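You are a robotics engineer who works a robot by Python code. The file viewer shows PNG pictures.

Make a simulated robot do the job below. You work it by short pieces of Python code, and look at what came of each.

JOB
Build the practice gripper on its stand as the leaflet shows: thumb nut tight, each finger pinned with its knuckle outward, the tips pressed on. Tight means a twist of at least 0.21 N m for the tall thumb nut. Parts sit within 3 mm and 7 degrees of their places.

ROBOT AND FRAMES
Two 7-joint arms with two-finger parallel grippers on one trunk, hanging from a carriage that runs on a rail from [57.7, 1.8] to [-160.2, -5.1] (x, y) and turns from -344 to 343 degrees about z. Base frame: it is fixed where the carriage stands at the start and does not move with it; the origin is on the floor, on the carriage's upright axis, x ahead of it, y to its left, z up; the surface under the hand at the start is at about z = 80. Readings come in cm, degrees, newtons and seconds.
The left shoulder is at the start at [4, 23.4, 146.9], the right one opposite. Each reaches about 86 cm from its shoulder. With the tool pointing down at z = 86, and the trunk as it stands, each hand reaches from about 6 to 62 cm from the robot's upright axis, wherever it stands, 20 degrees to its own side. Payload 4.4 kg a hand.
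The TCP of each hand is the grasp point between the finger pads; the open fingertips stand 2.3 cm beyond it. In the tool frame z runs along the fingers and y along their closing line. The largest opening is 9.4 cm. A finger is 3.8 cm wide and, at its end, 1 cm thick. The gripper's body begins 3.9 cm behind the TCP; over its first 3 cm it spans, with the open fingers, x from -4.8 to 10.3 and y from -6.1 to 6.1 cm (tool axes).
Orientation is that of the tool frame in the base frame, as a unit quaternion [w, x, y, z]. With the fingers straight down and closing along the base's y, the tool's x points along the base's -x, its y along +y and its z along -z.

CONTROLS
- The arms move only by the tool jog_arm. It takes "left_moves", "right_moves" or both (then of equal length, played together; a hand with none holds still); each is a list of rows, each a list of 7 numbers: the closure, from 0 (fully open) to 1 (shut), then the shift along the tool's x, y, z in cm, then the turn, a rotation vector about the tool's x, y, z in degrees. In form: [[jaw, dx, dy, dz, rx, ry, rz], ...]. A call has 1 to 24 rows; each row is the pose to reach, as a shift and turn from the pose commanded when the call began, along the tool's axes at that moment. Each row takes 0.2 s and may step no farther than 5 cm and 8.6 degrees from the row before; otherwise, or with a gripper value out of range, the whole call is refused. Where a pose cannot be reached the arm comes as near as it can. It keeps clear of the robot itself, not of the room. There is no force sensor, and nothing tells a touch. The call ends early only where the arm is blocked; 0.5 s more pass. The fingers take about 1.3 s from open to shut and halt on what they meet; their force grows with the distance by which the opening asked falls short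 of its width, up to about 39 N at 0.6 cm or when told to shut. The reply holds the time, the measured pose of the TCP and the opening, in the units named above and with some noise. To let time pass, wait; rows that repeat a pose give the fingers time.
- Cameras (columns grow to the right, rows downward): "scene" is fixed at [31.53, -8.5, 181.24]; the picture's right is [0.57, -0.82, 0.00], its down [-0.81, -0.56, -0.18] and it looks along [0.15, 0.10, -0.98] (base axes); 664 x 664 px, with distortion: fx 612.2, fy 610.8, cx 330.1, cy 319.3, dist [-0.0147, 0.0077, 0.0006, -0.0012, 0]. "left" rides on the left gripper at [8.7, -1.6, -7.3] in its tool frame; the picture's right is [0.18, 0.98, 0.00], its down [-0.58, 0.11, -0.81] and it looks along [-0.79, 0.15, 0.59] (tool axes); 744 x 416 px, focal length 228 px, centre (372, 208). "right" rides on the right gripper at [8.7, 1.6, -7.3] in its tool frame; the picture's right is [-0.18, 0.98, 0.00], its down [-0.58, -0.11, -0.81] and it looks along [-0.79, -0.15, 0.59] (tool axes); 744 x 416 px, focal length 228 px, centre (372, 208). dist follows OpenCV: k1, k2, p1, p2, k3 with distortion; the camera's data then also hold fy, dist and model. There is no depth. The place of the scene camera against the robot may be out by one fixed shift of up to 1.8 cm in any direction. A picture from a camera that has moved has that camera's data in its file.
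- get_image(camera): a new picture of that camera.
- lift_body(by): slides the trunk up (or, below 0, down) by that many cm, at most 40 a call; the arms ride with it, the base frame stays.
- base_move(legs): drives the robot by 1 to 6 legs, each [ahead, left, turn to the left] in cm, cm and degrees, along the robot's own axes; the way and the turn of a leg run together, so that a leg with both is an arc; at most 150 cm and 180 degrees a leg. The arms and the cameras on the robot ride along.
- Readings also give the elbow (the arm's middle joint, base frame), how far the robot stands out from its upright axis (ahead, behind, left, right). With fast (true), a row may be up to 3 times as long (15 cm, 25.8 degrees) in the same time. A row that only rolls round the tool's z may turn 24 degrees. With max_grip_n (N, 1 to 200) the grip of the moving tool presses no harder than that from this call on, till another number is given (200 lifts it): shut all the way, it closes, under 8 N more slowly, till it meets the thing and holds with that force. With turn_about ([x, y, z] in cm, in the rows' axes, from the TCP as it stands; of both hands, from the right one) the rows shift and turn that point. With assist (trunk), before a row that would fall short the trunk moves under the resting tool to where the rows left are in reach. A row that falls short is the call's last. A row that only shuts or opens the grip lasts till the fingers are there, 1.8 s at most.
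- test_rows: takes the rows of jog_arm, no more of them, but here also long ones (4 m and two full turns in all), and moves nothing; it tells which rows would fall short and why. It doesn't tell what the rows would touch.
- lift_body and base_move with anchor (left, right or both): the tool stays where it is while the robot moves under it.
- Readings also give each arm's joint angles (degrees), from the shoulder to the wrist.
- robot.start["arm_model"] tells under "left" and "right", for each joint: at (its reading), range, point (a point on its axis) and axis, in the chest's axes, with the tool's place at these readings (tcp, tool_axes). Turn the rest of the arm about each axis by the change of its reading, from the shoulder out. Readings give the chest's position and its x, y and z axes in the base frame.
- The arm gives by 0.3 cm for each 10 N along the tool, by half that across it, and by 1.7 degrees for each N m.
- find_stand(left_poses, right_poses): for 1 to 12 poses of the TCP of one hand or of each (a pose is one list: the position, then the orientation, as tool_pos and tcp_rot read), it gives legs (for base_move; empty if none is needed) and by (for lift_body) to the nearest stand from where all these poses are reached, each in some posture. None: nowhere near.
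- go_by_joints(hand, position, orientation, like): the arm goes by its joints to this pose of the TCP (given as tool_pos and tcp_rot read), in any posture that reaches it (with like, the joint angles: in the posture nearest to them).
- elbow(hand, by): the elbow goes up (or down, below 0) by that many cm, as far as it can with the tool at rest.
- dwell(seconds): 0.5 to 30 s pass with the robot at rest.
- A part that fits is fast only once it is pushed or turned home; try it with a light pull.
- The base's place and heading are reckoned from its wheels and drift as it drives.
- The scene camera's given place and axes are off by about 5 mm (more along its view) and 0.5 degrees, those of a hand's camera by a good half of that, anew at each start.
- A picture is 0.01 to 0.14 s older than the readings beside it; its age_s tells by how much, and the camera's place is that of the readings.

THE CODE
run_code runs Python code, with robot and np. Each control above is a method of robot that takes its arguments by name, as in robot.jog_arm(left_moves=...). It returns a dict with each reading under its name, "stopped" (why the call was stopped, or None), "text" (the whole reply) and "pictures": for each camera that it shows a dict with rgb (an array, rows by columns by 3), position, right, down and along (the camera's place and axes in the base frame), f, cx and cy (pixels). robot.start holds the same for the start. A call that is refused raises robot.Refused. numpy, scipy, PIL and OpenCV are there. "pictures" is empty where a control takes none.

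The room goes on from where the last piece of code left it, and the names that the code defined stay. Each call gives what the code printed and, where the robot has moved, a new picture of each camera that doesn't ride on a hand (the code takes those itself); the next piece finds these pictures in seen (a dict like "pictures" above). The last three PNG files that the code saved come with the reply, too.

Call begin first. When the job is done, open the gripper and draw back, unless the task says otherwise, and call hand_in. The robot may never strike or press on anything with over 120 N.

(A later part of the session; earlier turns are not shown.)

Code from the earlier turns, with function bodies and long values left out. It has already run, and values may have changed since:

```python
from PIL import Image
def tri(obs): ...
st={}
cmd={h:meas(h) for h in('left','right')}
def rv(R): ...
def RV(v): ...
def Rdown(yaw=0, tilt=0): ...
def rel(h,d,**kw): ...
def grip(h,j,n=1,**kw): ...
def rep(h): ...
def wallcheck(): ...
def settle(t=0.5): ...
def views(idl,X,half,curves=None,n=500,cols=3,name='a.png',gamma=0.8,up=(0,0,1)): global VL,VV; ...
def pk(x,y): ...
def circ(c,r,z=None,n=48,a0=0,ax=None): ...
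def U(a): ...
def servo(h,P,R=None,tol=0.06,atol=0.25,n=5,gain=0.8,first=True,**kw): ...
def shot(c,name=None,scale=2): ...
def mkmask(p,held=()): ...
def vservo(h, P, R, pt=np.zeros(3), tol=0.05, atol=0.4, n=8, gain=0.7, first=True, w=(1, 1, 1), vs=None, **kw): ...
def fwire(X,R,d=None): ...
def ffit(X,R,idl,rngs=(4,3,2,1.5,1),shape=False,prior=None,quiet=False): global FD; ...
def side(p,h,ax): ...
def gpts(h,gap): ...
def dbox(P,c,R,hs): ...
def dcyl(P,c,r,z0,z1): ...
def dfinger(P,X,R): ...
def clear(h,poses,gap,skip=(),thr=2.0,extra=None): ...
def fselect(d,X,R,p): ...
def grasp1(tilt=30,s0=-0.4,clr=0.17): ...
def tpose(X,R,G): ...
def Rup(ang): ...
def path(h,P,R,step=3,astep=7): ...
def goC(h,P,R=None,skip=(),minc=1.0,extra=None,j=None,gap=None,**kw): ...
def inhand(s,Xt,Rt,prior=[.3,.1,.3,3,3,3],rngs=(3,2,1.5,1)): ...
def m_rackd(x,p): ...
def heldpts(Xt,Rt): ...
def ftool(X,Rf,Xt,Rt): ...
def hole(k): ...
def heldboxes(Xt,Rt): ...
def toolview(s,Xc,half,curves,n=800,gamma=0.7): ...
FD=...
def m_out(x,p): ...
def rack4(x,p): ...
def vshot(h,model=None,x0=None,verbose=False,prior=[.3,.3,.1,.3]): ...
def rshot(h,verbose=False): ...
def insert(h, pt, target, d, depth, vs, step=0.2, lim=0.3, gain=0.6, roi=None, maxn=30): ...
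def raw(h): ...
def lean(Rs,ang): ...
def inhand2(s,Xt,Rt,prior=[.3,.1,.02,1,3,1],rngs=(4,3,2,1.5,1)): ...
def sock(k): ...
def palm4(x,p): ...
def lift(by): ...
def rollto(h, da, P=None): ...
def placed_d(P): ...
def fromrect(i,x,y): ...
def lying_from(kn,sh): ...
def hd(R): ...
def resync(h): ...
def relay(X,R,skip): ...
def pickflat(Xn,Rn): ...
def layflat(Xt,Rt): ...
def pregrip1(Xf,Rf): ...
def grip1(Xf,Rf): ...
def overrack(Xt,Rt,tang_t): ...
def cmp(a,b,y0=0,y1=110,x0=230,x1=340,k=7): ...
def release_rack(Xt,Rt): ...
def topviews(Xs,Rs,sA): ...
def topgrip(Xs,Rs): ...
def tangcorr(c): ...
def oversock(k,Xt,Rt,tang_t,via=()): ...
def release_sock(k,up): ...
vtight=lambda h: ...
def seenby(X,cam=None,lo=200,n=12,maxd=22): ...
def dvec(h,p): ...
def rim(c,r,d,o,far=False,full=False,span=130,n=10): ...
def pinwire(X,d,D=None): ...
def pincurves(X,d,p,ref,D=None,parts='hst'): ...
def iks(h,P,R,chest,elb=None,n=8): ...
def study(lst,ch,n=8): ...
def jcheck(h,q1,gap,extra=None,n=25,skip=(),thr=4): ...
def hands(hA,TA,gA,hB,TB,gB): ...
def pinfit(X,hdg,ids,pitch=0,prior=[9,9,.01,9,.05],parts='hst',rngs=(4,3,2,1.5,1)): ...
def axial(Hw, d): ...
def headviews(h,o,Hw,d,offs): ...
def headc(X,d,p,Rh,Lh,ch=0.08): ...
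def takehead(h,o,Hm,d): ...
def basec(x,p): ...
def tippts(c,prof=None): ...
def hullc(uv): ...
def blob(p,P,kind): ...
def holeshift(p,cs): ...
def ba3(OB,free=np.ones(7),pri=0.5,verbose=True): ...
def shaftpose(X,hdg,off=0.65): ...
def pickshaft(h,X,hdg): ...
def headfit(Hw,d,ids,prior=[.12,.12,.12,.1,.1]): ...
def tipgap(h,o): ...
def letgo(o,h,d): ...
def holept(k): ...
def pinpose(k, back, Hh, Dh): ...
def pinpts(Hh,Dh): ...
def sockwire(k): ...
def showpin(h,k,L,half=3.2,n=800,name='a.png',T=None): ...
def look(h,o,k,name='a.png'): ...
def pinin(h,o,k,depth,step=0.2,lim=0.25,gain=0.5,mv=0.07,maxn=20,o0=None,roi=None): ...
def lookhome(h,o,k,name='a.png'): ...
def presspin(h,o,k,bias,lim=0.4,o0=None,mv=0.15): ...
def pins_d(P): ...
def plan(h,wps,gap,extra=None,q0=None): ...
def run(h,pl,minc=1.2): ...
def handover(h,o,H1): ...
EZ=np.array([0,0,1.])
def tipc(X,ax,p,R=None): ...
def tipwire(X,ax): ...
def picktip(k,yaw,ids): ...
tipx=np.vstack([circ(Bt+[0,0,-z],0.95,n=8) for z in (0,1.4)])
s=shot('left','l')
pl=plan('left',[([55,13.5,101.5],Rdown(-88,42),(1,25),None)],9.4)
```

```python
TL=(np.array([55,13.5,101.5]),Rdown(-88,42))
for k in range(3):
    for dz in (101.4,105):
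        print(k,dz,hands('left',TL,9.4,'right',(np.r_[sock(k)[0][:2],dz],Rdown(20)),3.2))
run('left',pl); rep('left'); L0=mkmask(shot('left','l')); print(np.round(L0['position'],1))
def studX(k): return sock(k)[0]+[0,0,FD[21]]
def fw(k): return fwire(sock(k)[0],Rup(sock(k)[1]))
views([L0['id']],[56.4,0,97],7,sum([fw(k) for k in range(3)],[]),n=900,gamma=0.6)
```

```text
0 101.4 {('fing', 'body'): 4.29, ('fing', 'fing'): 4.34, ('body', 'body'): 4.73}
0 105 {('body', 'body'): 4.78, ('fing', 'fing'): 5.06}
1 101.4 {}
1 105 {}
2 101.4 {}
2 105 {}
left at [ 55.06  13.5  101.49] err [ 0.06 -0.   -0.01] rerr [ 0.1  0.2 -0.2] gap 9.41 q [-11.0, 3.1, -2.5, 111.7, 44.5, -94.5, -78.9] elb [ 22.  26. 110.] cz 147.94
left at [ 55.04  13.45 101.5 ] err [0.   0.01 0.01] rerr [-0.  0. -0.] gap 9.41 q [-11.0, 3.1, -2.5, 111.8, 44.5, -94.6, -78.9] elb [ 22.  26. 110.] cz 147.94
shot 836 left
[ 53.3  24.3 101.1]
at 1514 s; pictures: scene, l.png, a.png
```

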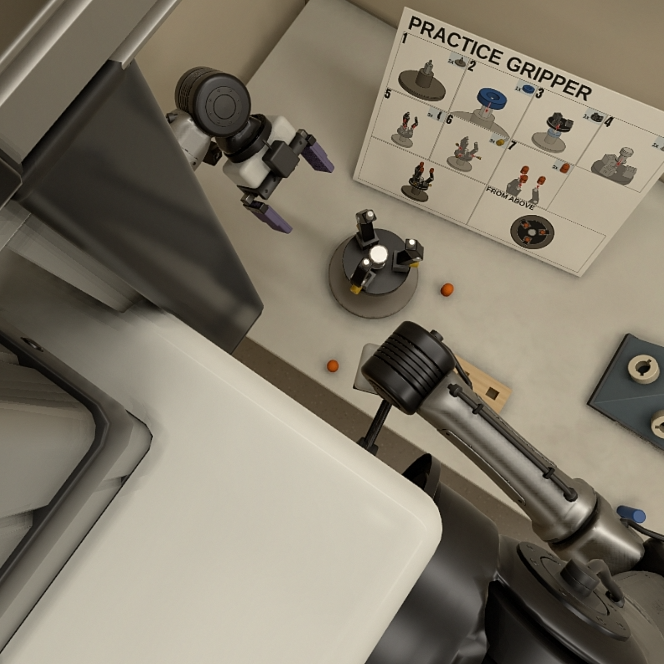

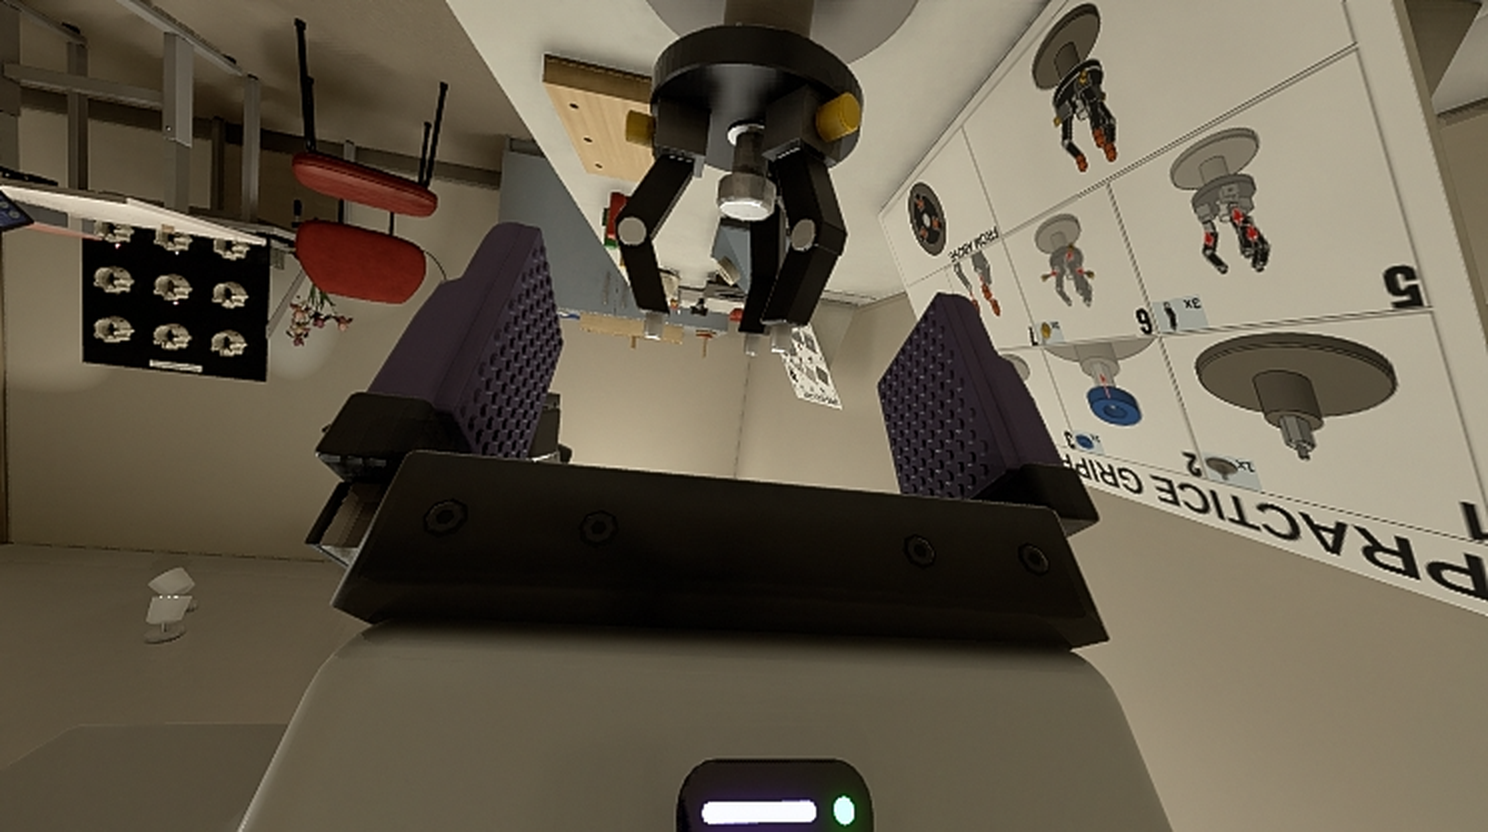

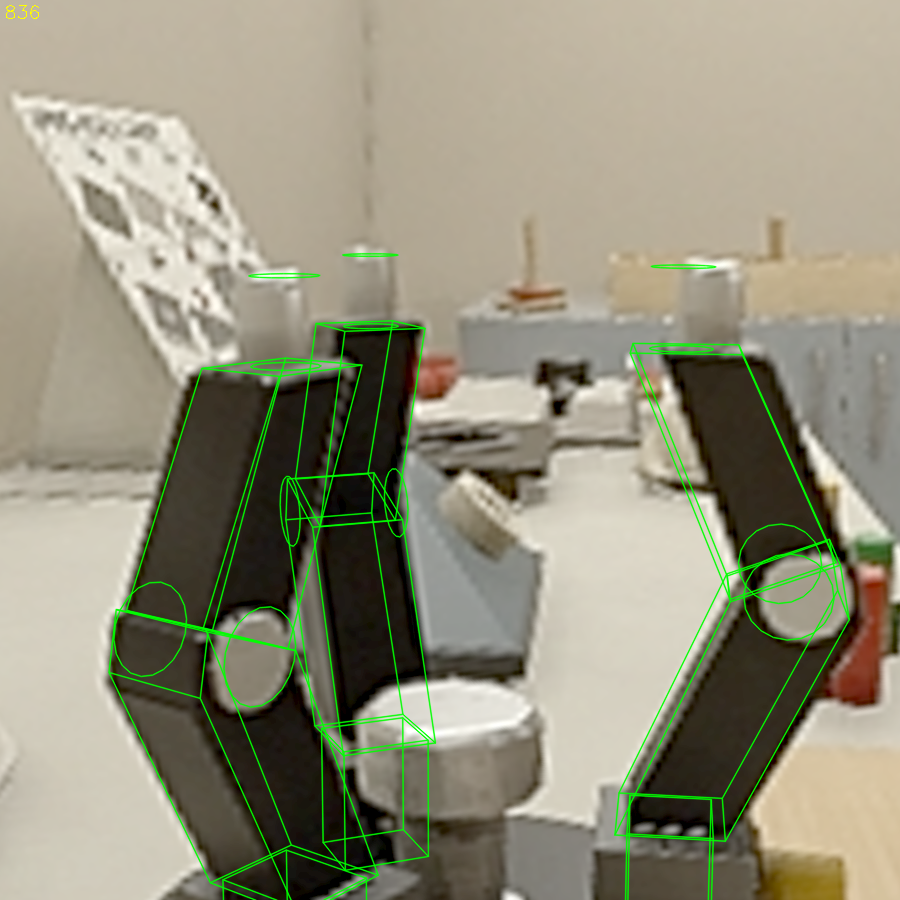

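```python
Rt=Rdown(20)
goC('right',[44,-8,106],Rt,extra=tipx); settle(); ids=[]
for P in ([50,-5,106],[55,1.5,106],[58.4,-3.4,106]):
    goC('right',P,Rt,extra=tipx); settle(); ids.append(raw('right')['id'])
L1=raw('left'); print(ids,L1['id'])
views(ids+[L1['id']],[56.4,0,98],6,sum([fw(k) for k in range(3)],[]),n=650,cols=2,gamma=0.6)
```

```text
right at [ 44.19  -8.11 106.07] err [ 0.19 -0.11  0.07] rerr [0.2 0.1 0. ] gap 1.75 q [20.7, 32.1, -75.0, 132.1, 29.0, -103.8, 63.5] elb [ 39. -40. 117.] cz 147.94
right at [ 50.11  -5.12 106.03] err [ 0.11 -0.12  0.03] rerr [0.2 0.1 0. ] gap 1.75 q [25.8, 26.2, -71.4, 123.1, 33.8, -103.8, 59.5] elb [ 43. -37. 117.] cz 147.94
right at [ 54.98   1.38 106.09] err [-0.02 -0.12  0.09] rerr [ 0.3  0.  -0. ] gap 1.75 q [31.2, 15.4, -71.2, 110.3, 35.6, -103.7, 57.9] elb [ 46. -29. 117.] cz 147.88
right at [ 58.35  -3.2  106.1 ] err [-0.05  0.2   0.1 ] rerr [0.2 0.  0.1] gap 1.75 q [32.6, 21.4, -67.8, 110.3, 38.9, -101.1, 52.6] elb [ 47. -34. 118.] cz 147.88
[837, 838, 839] 840
at 1519 s; pictures: scene, a.png
```

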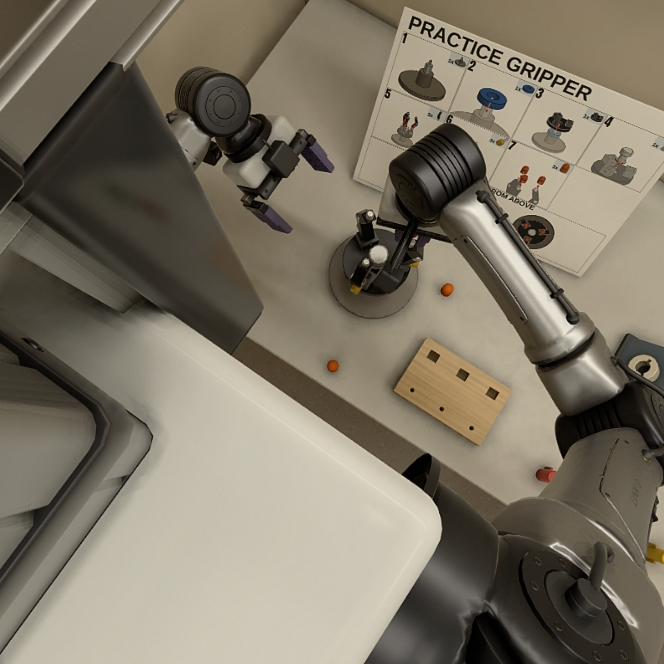

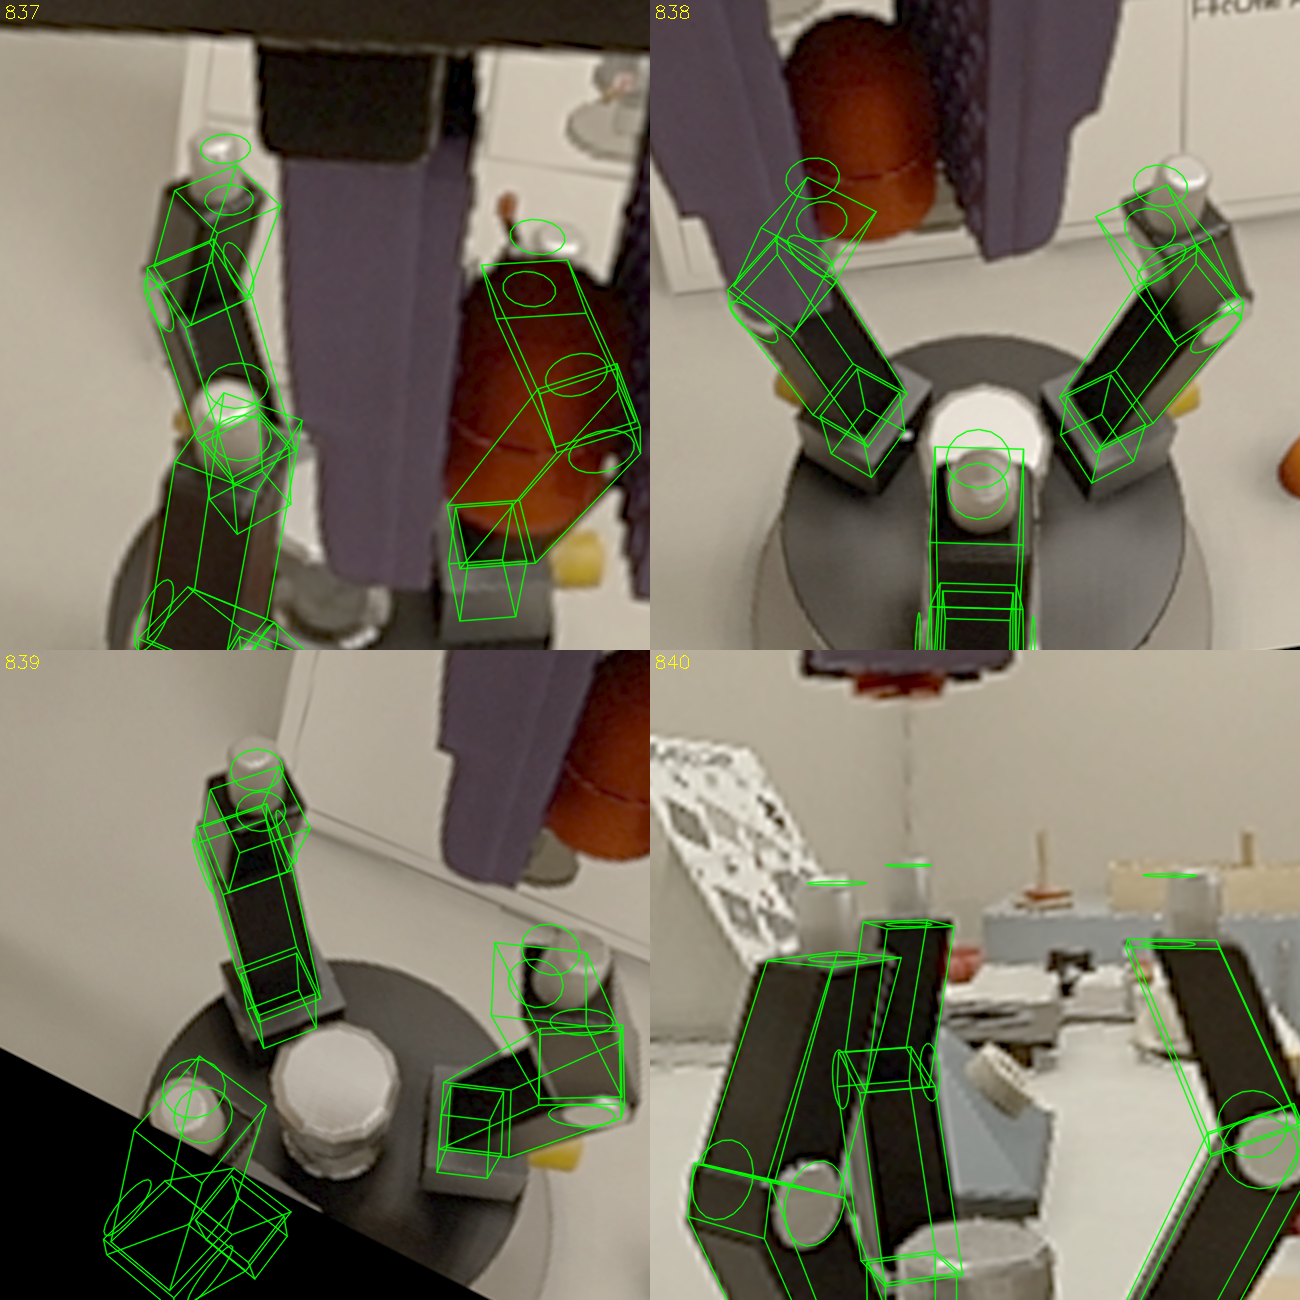

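```python
FP={}
for k in range(3):
    X,R=sock(k)[0],Rup(sock(k)[1]); Rl=RV(2.2*U(sock(k)[1]+90))@R
    X,R=ffit(X+0.04*U(sock(k)[1]),Rl,ids+[L1['id']],rngs=(3,2,1.5,1),prior=[.15,.15,.15,3,3,2]); FP[k]=(X,R)
    print(k,'base',(X-sock(k)[0]).round(2),'rot',rv(R@Rup(sock(k)[1]).T).round(1),'stud top',(X+R[:,0]*FD[21]).round(2),'face',(X+R[:,0]*FD[10]).round(2),'axis',R[:,0].round(3))
views(ids+[L1['id']],[56.4,0,98],6,sum([fwire(*FP[k]) for k in range(3)],[]),n=650,cols=2,gamma=0.6)
```

```text
fit [ 0.002  0.022  0.     0.268 -0.036 -0.163] n 225 med 0.42
0 base [ 0.03 -0.04  0.11] rot [-2.1  0.1 -1.1] stud top [58.35  3.22 99.96] face [58.34  3.17 98.72] axis [0.003 0.037 0.999]
fit [-0.    -0.015 -0.    -0.056 -0.07  -0.327] n 204 med 0.33
1 base [-0.14 -0.09  0.12] rot [-0.4 -1.9  0.1] stud top [52.43 -0.14 99.97] face [52.48 -0.15 98.73] axis [-0.034  0.006  0.999]
fit [-0.003 -0.002 -0.003 -0.035  0.049  0.135] n 240 med 0.37
2 base [-0.03 -0.01  0.17] rot [3.7 1.  0.2] stud top [ 58.34  -3.85 100.  ] face [58.32 -3.77 98.77] axis [ 0.018 -0.065  0.998]
at 1519 s; pictures: a.png
```

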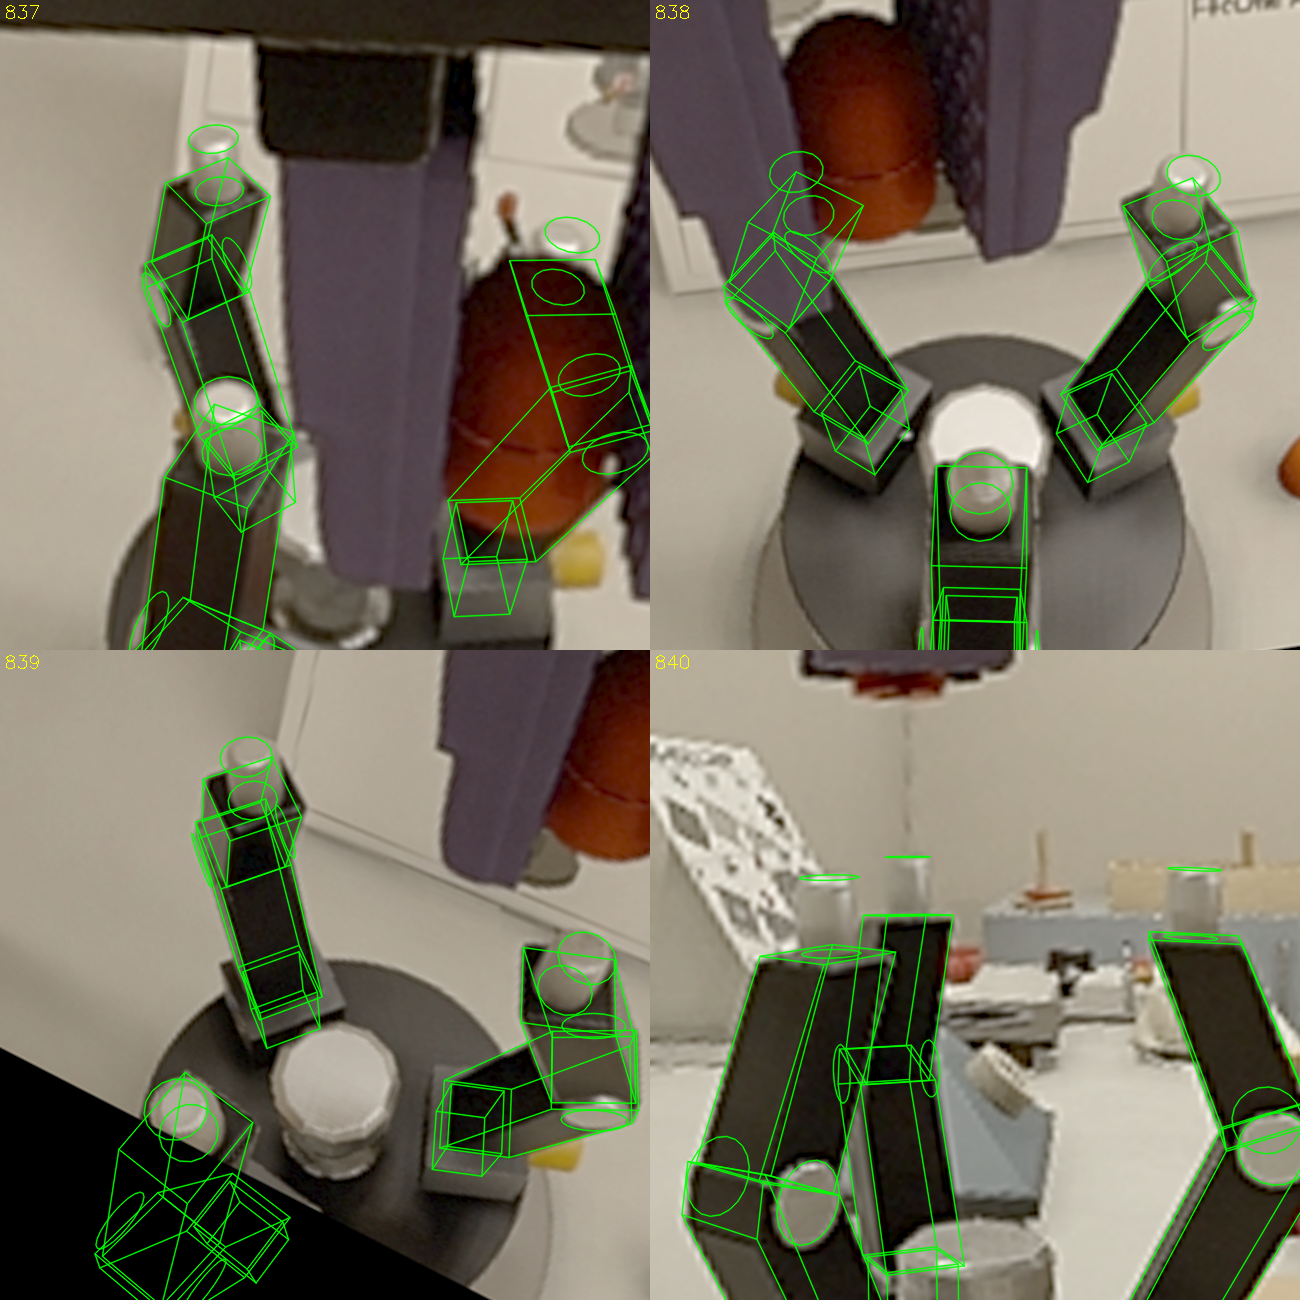

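```python
def studw(T,ax): return [circ(T,0.36,ax=ax),circ(T-ax*0.15,0.48,ax=ax),circ(T-ax*1.24,0.48,ax=ax)]
ST={k:(FP[k][0]+FP[k][1][:,0]*FD[21],FP[k][1][:,0]) for k in range(3)}
views(ids+[L1['id']],ST[2][0]-[0,0,.5],1.6,studw(*ST[2]),n=400,cols=4,gamma=0.7); A=np.array(Image.open('a.png'))
views(ids+[L1['id']],ST[2][0]-[0,0,.5],1.6,None,n=400,cols=4,gamma=0.7); Image.fromarray(np.vstack([np.array(Image.open('a.png')),A])).save('a.png')
```

```text
at 1519 s; pictures: a.png
```

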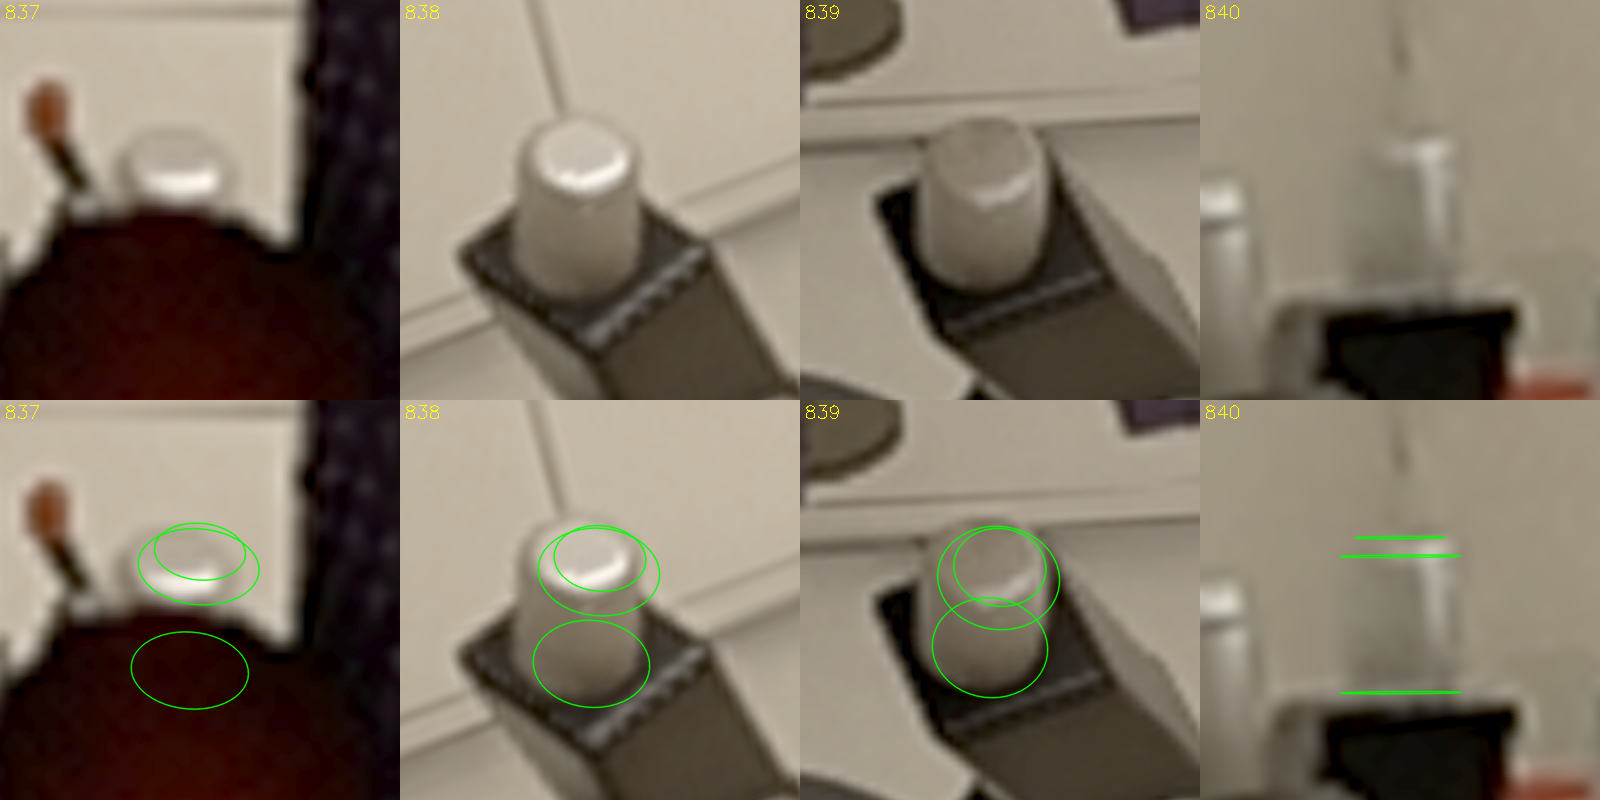

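```python
T2,r=tri([pk(177,157),pk(580,152),pk(983,156),pk(1404,141)]); print(T2.round(2),r)
T2r,r=tri([pk(177,157),pk(580,152),pk(983,156)]); print(T2r.round(2),r)
rows=[];VS={}
for k in (1,0):
    views(ids+[L1['id']],ST[k][0]-[0,0,.5],1.6,None,n=400,cols=4,gamma=0.7); rows.append(np.array(Image.open('a.png'))); VS[k]=VV
Image.fromarray(np.vstack(rows)).save('a.png'); VV=VS[1]+VS[0]
```

```text
[ 58.34  -3.71 100.01] [0.076, 0.073, 0.067, 0.07]
[58.47 -3.7  99.9 ] [0.08, 0.064, 0.018]
at 1519 s; pictures: a.png
```

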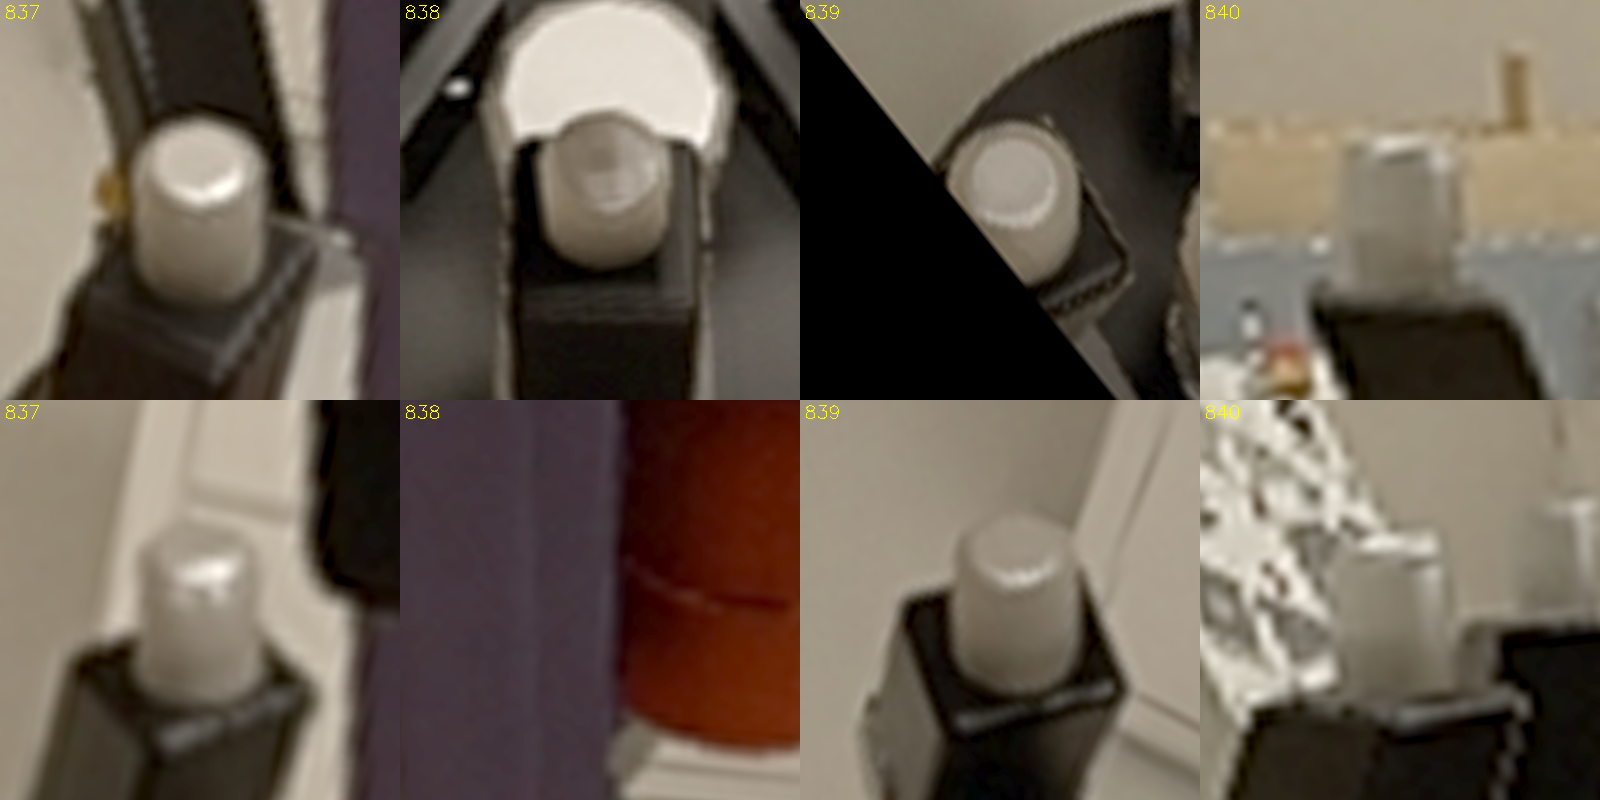

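```python
T1,r=tri([pk(199,158),pk(606,155),pk(1013,178),pk(1402,139)]); print(T1.round(2),r)
T0,r=tri([pk(200,548),pk(1016,547),pk(1386,540)]); print(T0.round(2),r)
ST={0:(T0,U(sock(0)[1])*0.04+EZ),1:(T1,U(sock(1)[1])*0.04+EZ),2:(np.array([58.38,-3.72,99.98]),U(sock(2)[1])*0.045+EZ)}
ST={k:(T,a/np.linalg.norm(a)) for k,(T,a) in ST.items()}
def Rtip(k,frac=0.5):
    a=ST[k][1]; w=np.cross(EZ,a); return RV(np.degrees(w)*frac)@Rt
Bt=np.array([-0.1,0,2.74]); k=2; R=Rtip(k)
servo('right',ST[k][0]+[0,0,2]-R@Bt,R,tol=0.1,n=1,step=1)
s=vservo('right',ST[k][0]+[0,0,0.8],R,Bt,tol=0.06,vs=raw,step=0.6); l=raw('left')
def tipview(s,l,k,half=2.2,n=600):
    P,R=s['T']; B=P+R@Bt; X=ST[k][0]; cs=studw(*ST[k])+tipwire(B,-R[:,2])[:1]
    views([s['id'],l['id']],X,half,cs,n=n,cols=2,gamma=0.6); A=np.array(Image.open('a.png'))
    views([s['id'],l['id']],X,half,None,n=n,cols=2,gamma=0.6); Image.fromarray(np.vstack([np.array(Image.open('a.png')),A])).save('a.png')
tipview(s,l,k)
```

```text
[52.49 -0.17 99.97] [0.067, 0.105, 0.041, 0.079]
[58.47  3.24 99.93] [0.059, 0.067, 0.019]
right servo 1 at [ 58.31  -3.79 104.83] res [ 0.01 -0.02 -0.11] [-0.1  0.4 -0.1] gap 1.75 q [31.5, 22.5, -67.7, 109.4, 38.6, -98.4, 51.3] elb [ 46. -34. 118.]
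right vservo 7 shot 848 res [-0.02  0.03 -0.01] [-0.1 -0.1 -0.1] corr [0. 0. 0. 0.] q [30.8, 22.4, -67.9, 107.6, 38.2, -96.8, 50.3] elb [ 46. -34. 118.]
at 1530 s; pictures: scene, a.png
```

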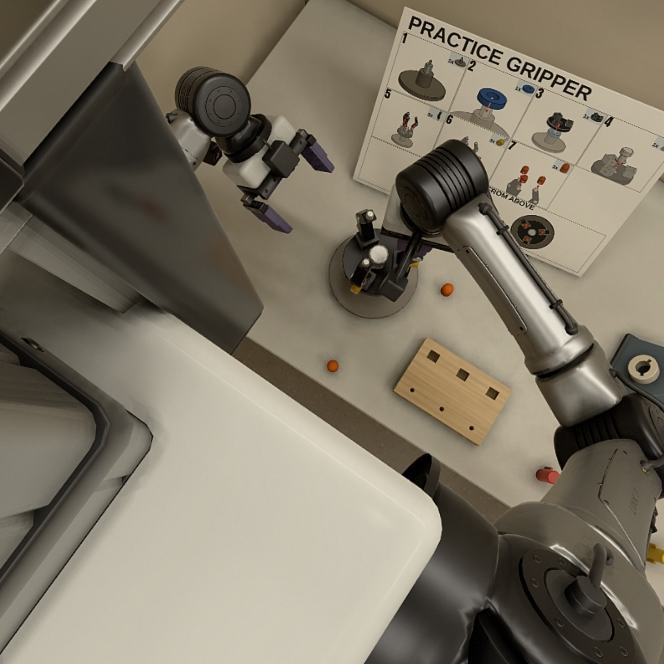

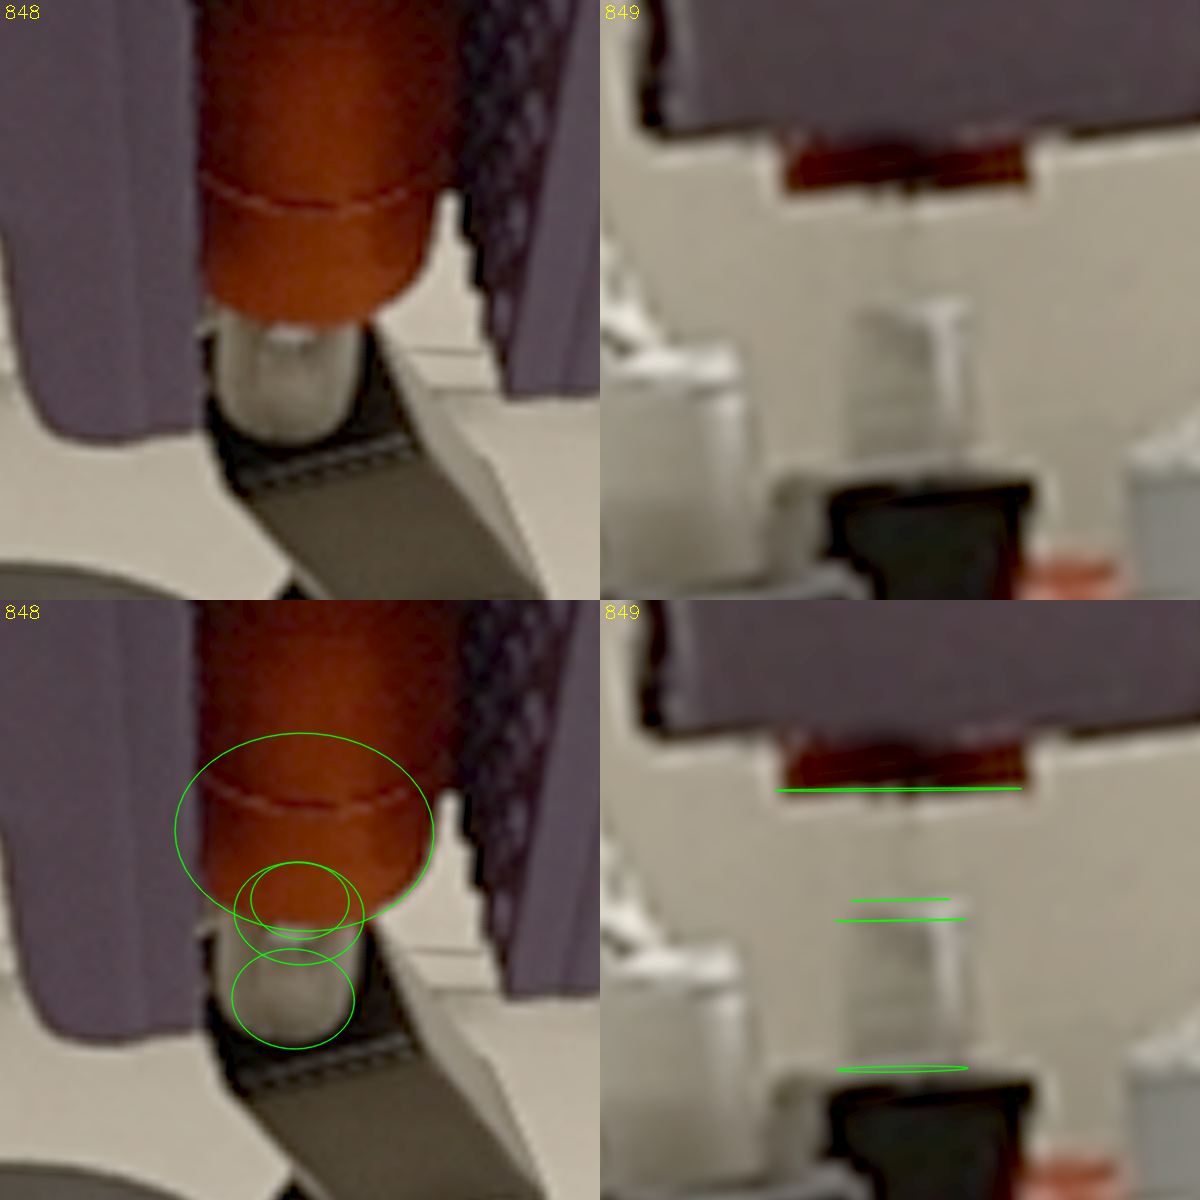

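```python
ST[2]=(ST[2][0]+U(110)*0.07+[-0.02,0,0],ST[2][1]); d=-ST[2][1]
ok,pics=insert('right',Bt,ST[2][0],d,0.6,raw,step=0.2,lim=0.3); l=raw('left'); tipview(pics[-1],l,2); print(ok,st['right_finger_gap'])
```

```text
851 depth -0.61 side [ 0.   -0.02 -0.  ] lag -0.0 corr [0. 0. 0. 0.] 
852 depth -0.42 side [ 0.02 -0.01 -0.  ] lag 0.01 corr [0. 0. 0. 0.] 
853 depth -0.2 side [-0.01  0.01  0.  ] lag -0.01 corr [0. 0. 0. 0.] 
854 depth 0.07 side [0.01 0.03 0.  ] lag -0.08 corr [0. 0. 0. 0.] 
855 depth 0.15 side [ 0.12  0.01 -0.  ] lag 0.04 corr [0. 0. 0. 0.] 
856 depth 0.31 side [ 0.08 -0.   -0.  ] lag 0.07 corr [0. 0. 0. 0.] 
857 depth 0.41 side [-0.05  0.04  0.  ] lag 0.17 corr [0. 0. 0. 0.] 
858 depth 0.6 side [-0.07  0.03  0.  ] lag 0.18 corr [0. 0. 0. 0.] 
True 1.75
at 1538 s; pictures: scene, a.png
```

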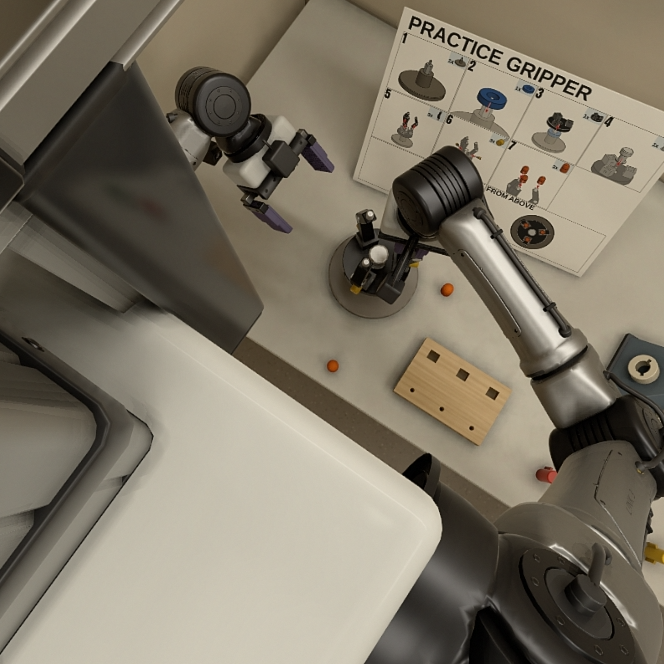

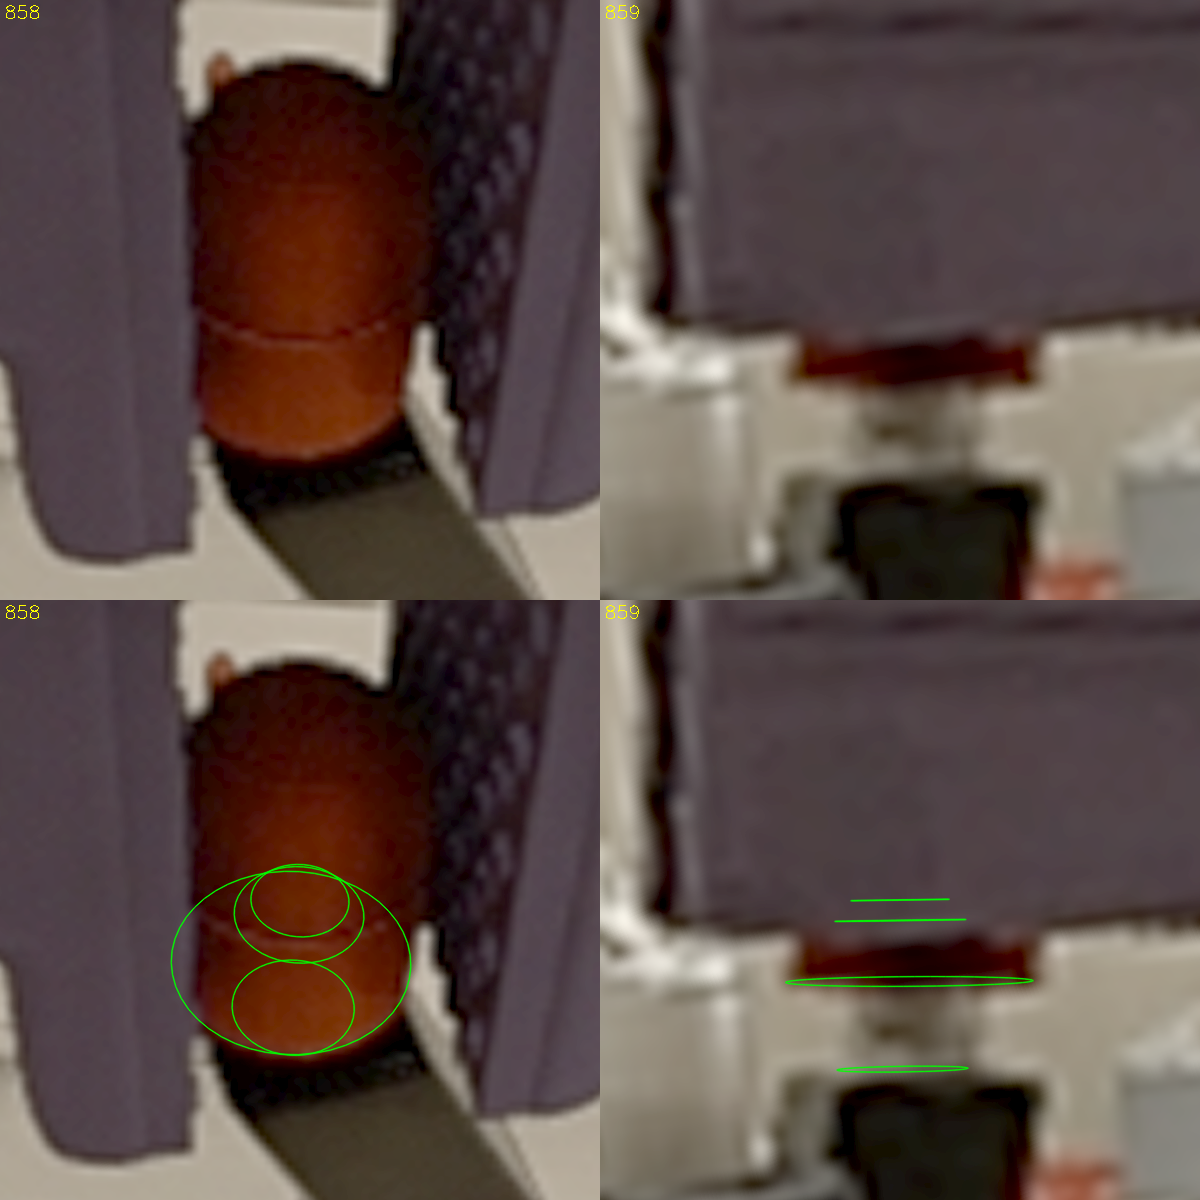

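```python
ok,pics2=insert('right',Bt,ST[2][0],d,1.6,raw,step=0.2,lim=0.45,gain=0.3); l=raw('left'); tipview(pics2[-1],l,2); print(ok,st['right_finger_gap'])
```

```text
861 depth 0.71 side [0.03 0.08 0.  ] lag 0.09 corr [0. 0. 0. 0.] 
862 depth 0.84 side [-0.01  0.1   0.  ] lag 0.16 corr [0. 0. 0. 0.] 
863 depth 1.14 side [ 0.08 -0.01 -0.  ] lag 0.05 corr [0. 0. 0. 0.] 
864 depth 1.22 side [-0.    0.06  0.  ] lag 0.17 corr [0. 0. 0. 0.] 
865 depth 1.24 side [ 0.08  0.04 -0.  ] lag 0.36 corr [0. 0. 0. 0.] 
866 depth 1.23 side [ 0.15  0.02 -0.  ] lag 0.57 corr [0. 0. 0. 0.] 
contact
False 1.74
at 1544 s; pictures: scene, a.png
```

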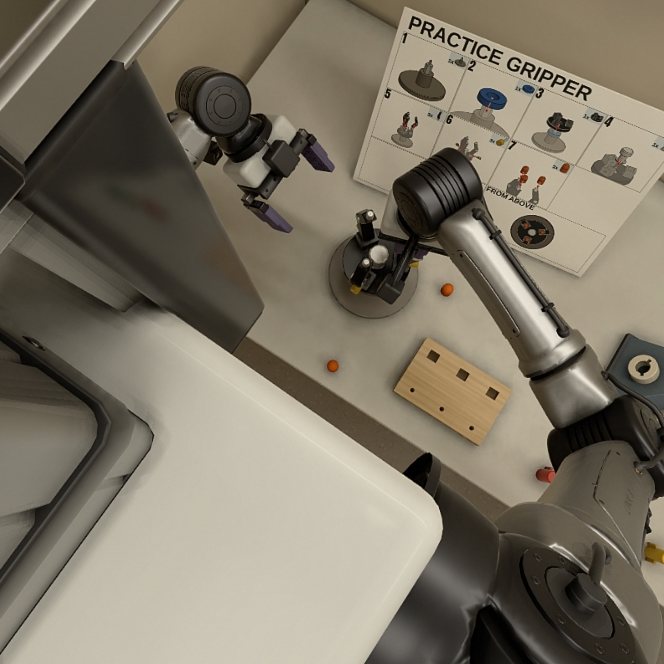

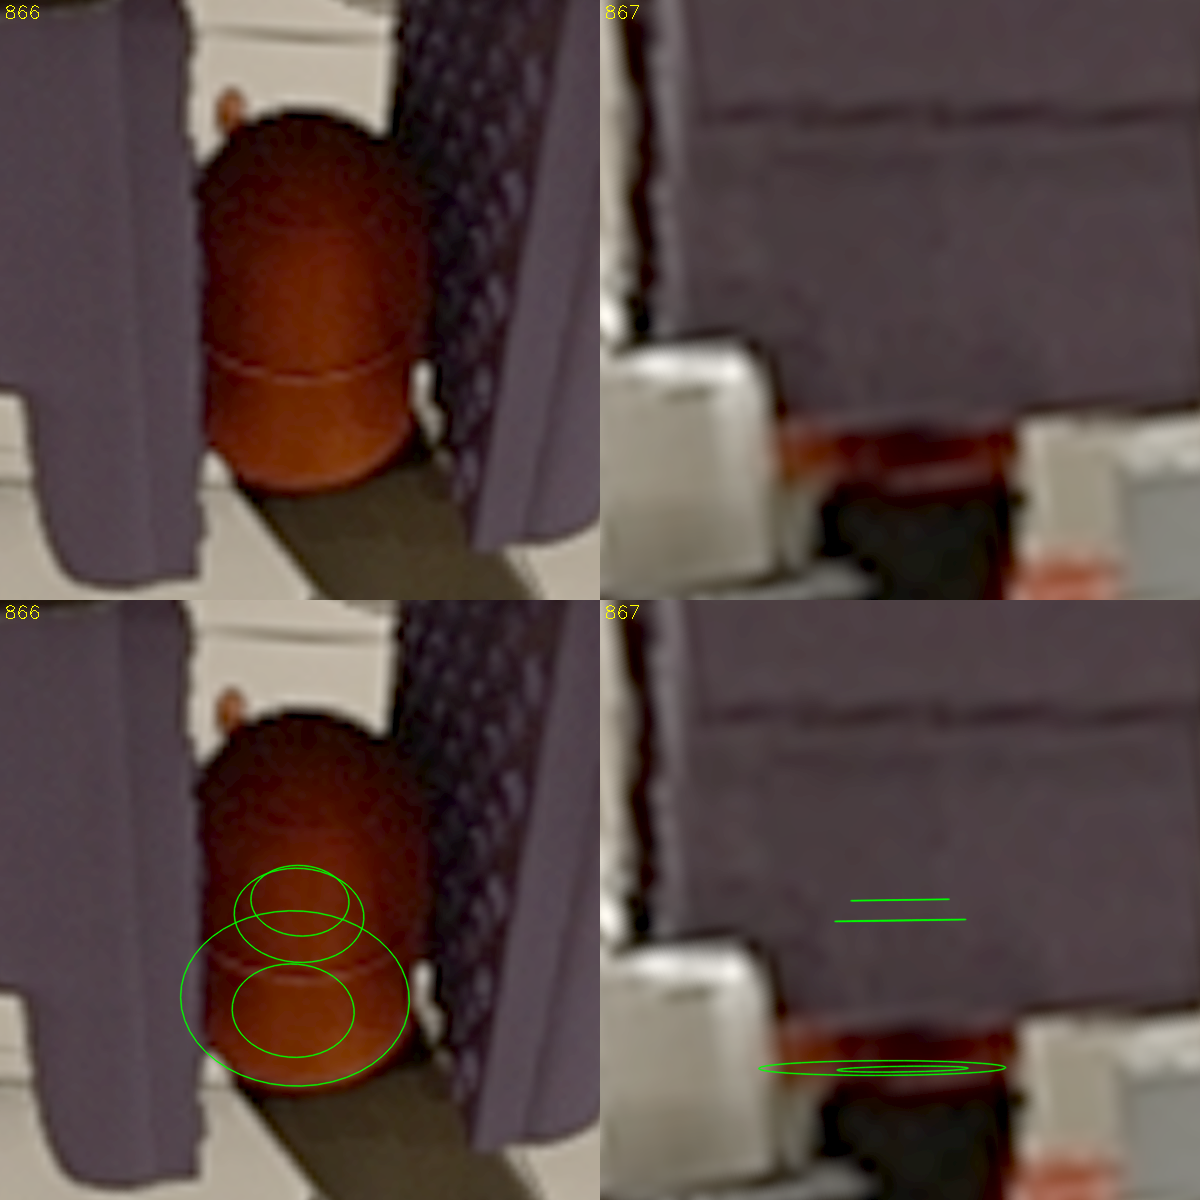

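```python
off0=(pics[0]['T0'][0]-pics[0]['cmd'][0])@d
def state(k,off0):
    s=raw('right'); P,R=s['T']; e=P+R@Bt-ST[k][0]; d=-ST[k][1]; lag=off0-(P-cmd['right'][0])@d
    print(s['id'],'depth',round(e@d,2),'side',(e-d*(e@d)).round(2),'lag',round(lag,2)); return s,e@d,lag
Ls=[]
for stp in (0.3,0.25,0.15,0.12,0.12,0.12,0.12):
    rel('right',-d*stp,quiet=True); settle(); s,dep,lag=state(2,off0); Ls.append(raw('left')['id'])
    if lag<-0.12 or dep<0.95: break
views(Ls,ST[2][0]-[0,0,1.2],2,None,n=380,cols=4,gamma=0.6)
```

```text
868 depth 1.22 side [ 0.03 -0.01 -0.  ] lag 0.45
870 depth 1.16 side [-0.03 -0.04 -0.  ] lag 0.27
872 depth 1.15 side [-0.11 -0.02  0.  ] lag 0.12
874 depth 1.15 side [-0.11 -0.02  0.  ] lag 0.0
876 depth 1.11 side [-0.17 -0.07  0.  ] lag -0.07
878 depth 1.02 side [-0.14 -0.06  0.  ] lag -0.11
880 depth 1.02 side [-0.15 -0.04  0.  ] lag -0.23
at 1551 s; pictures: scene, a.png
```

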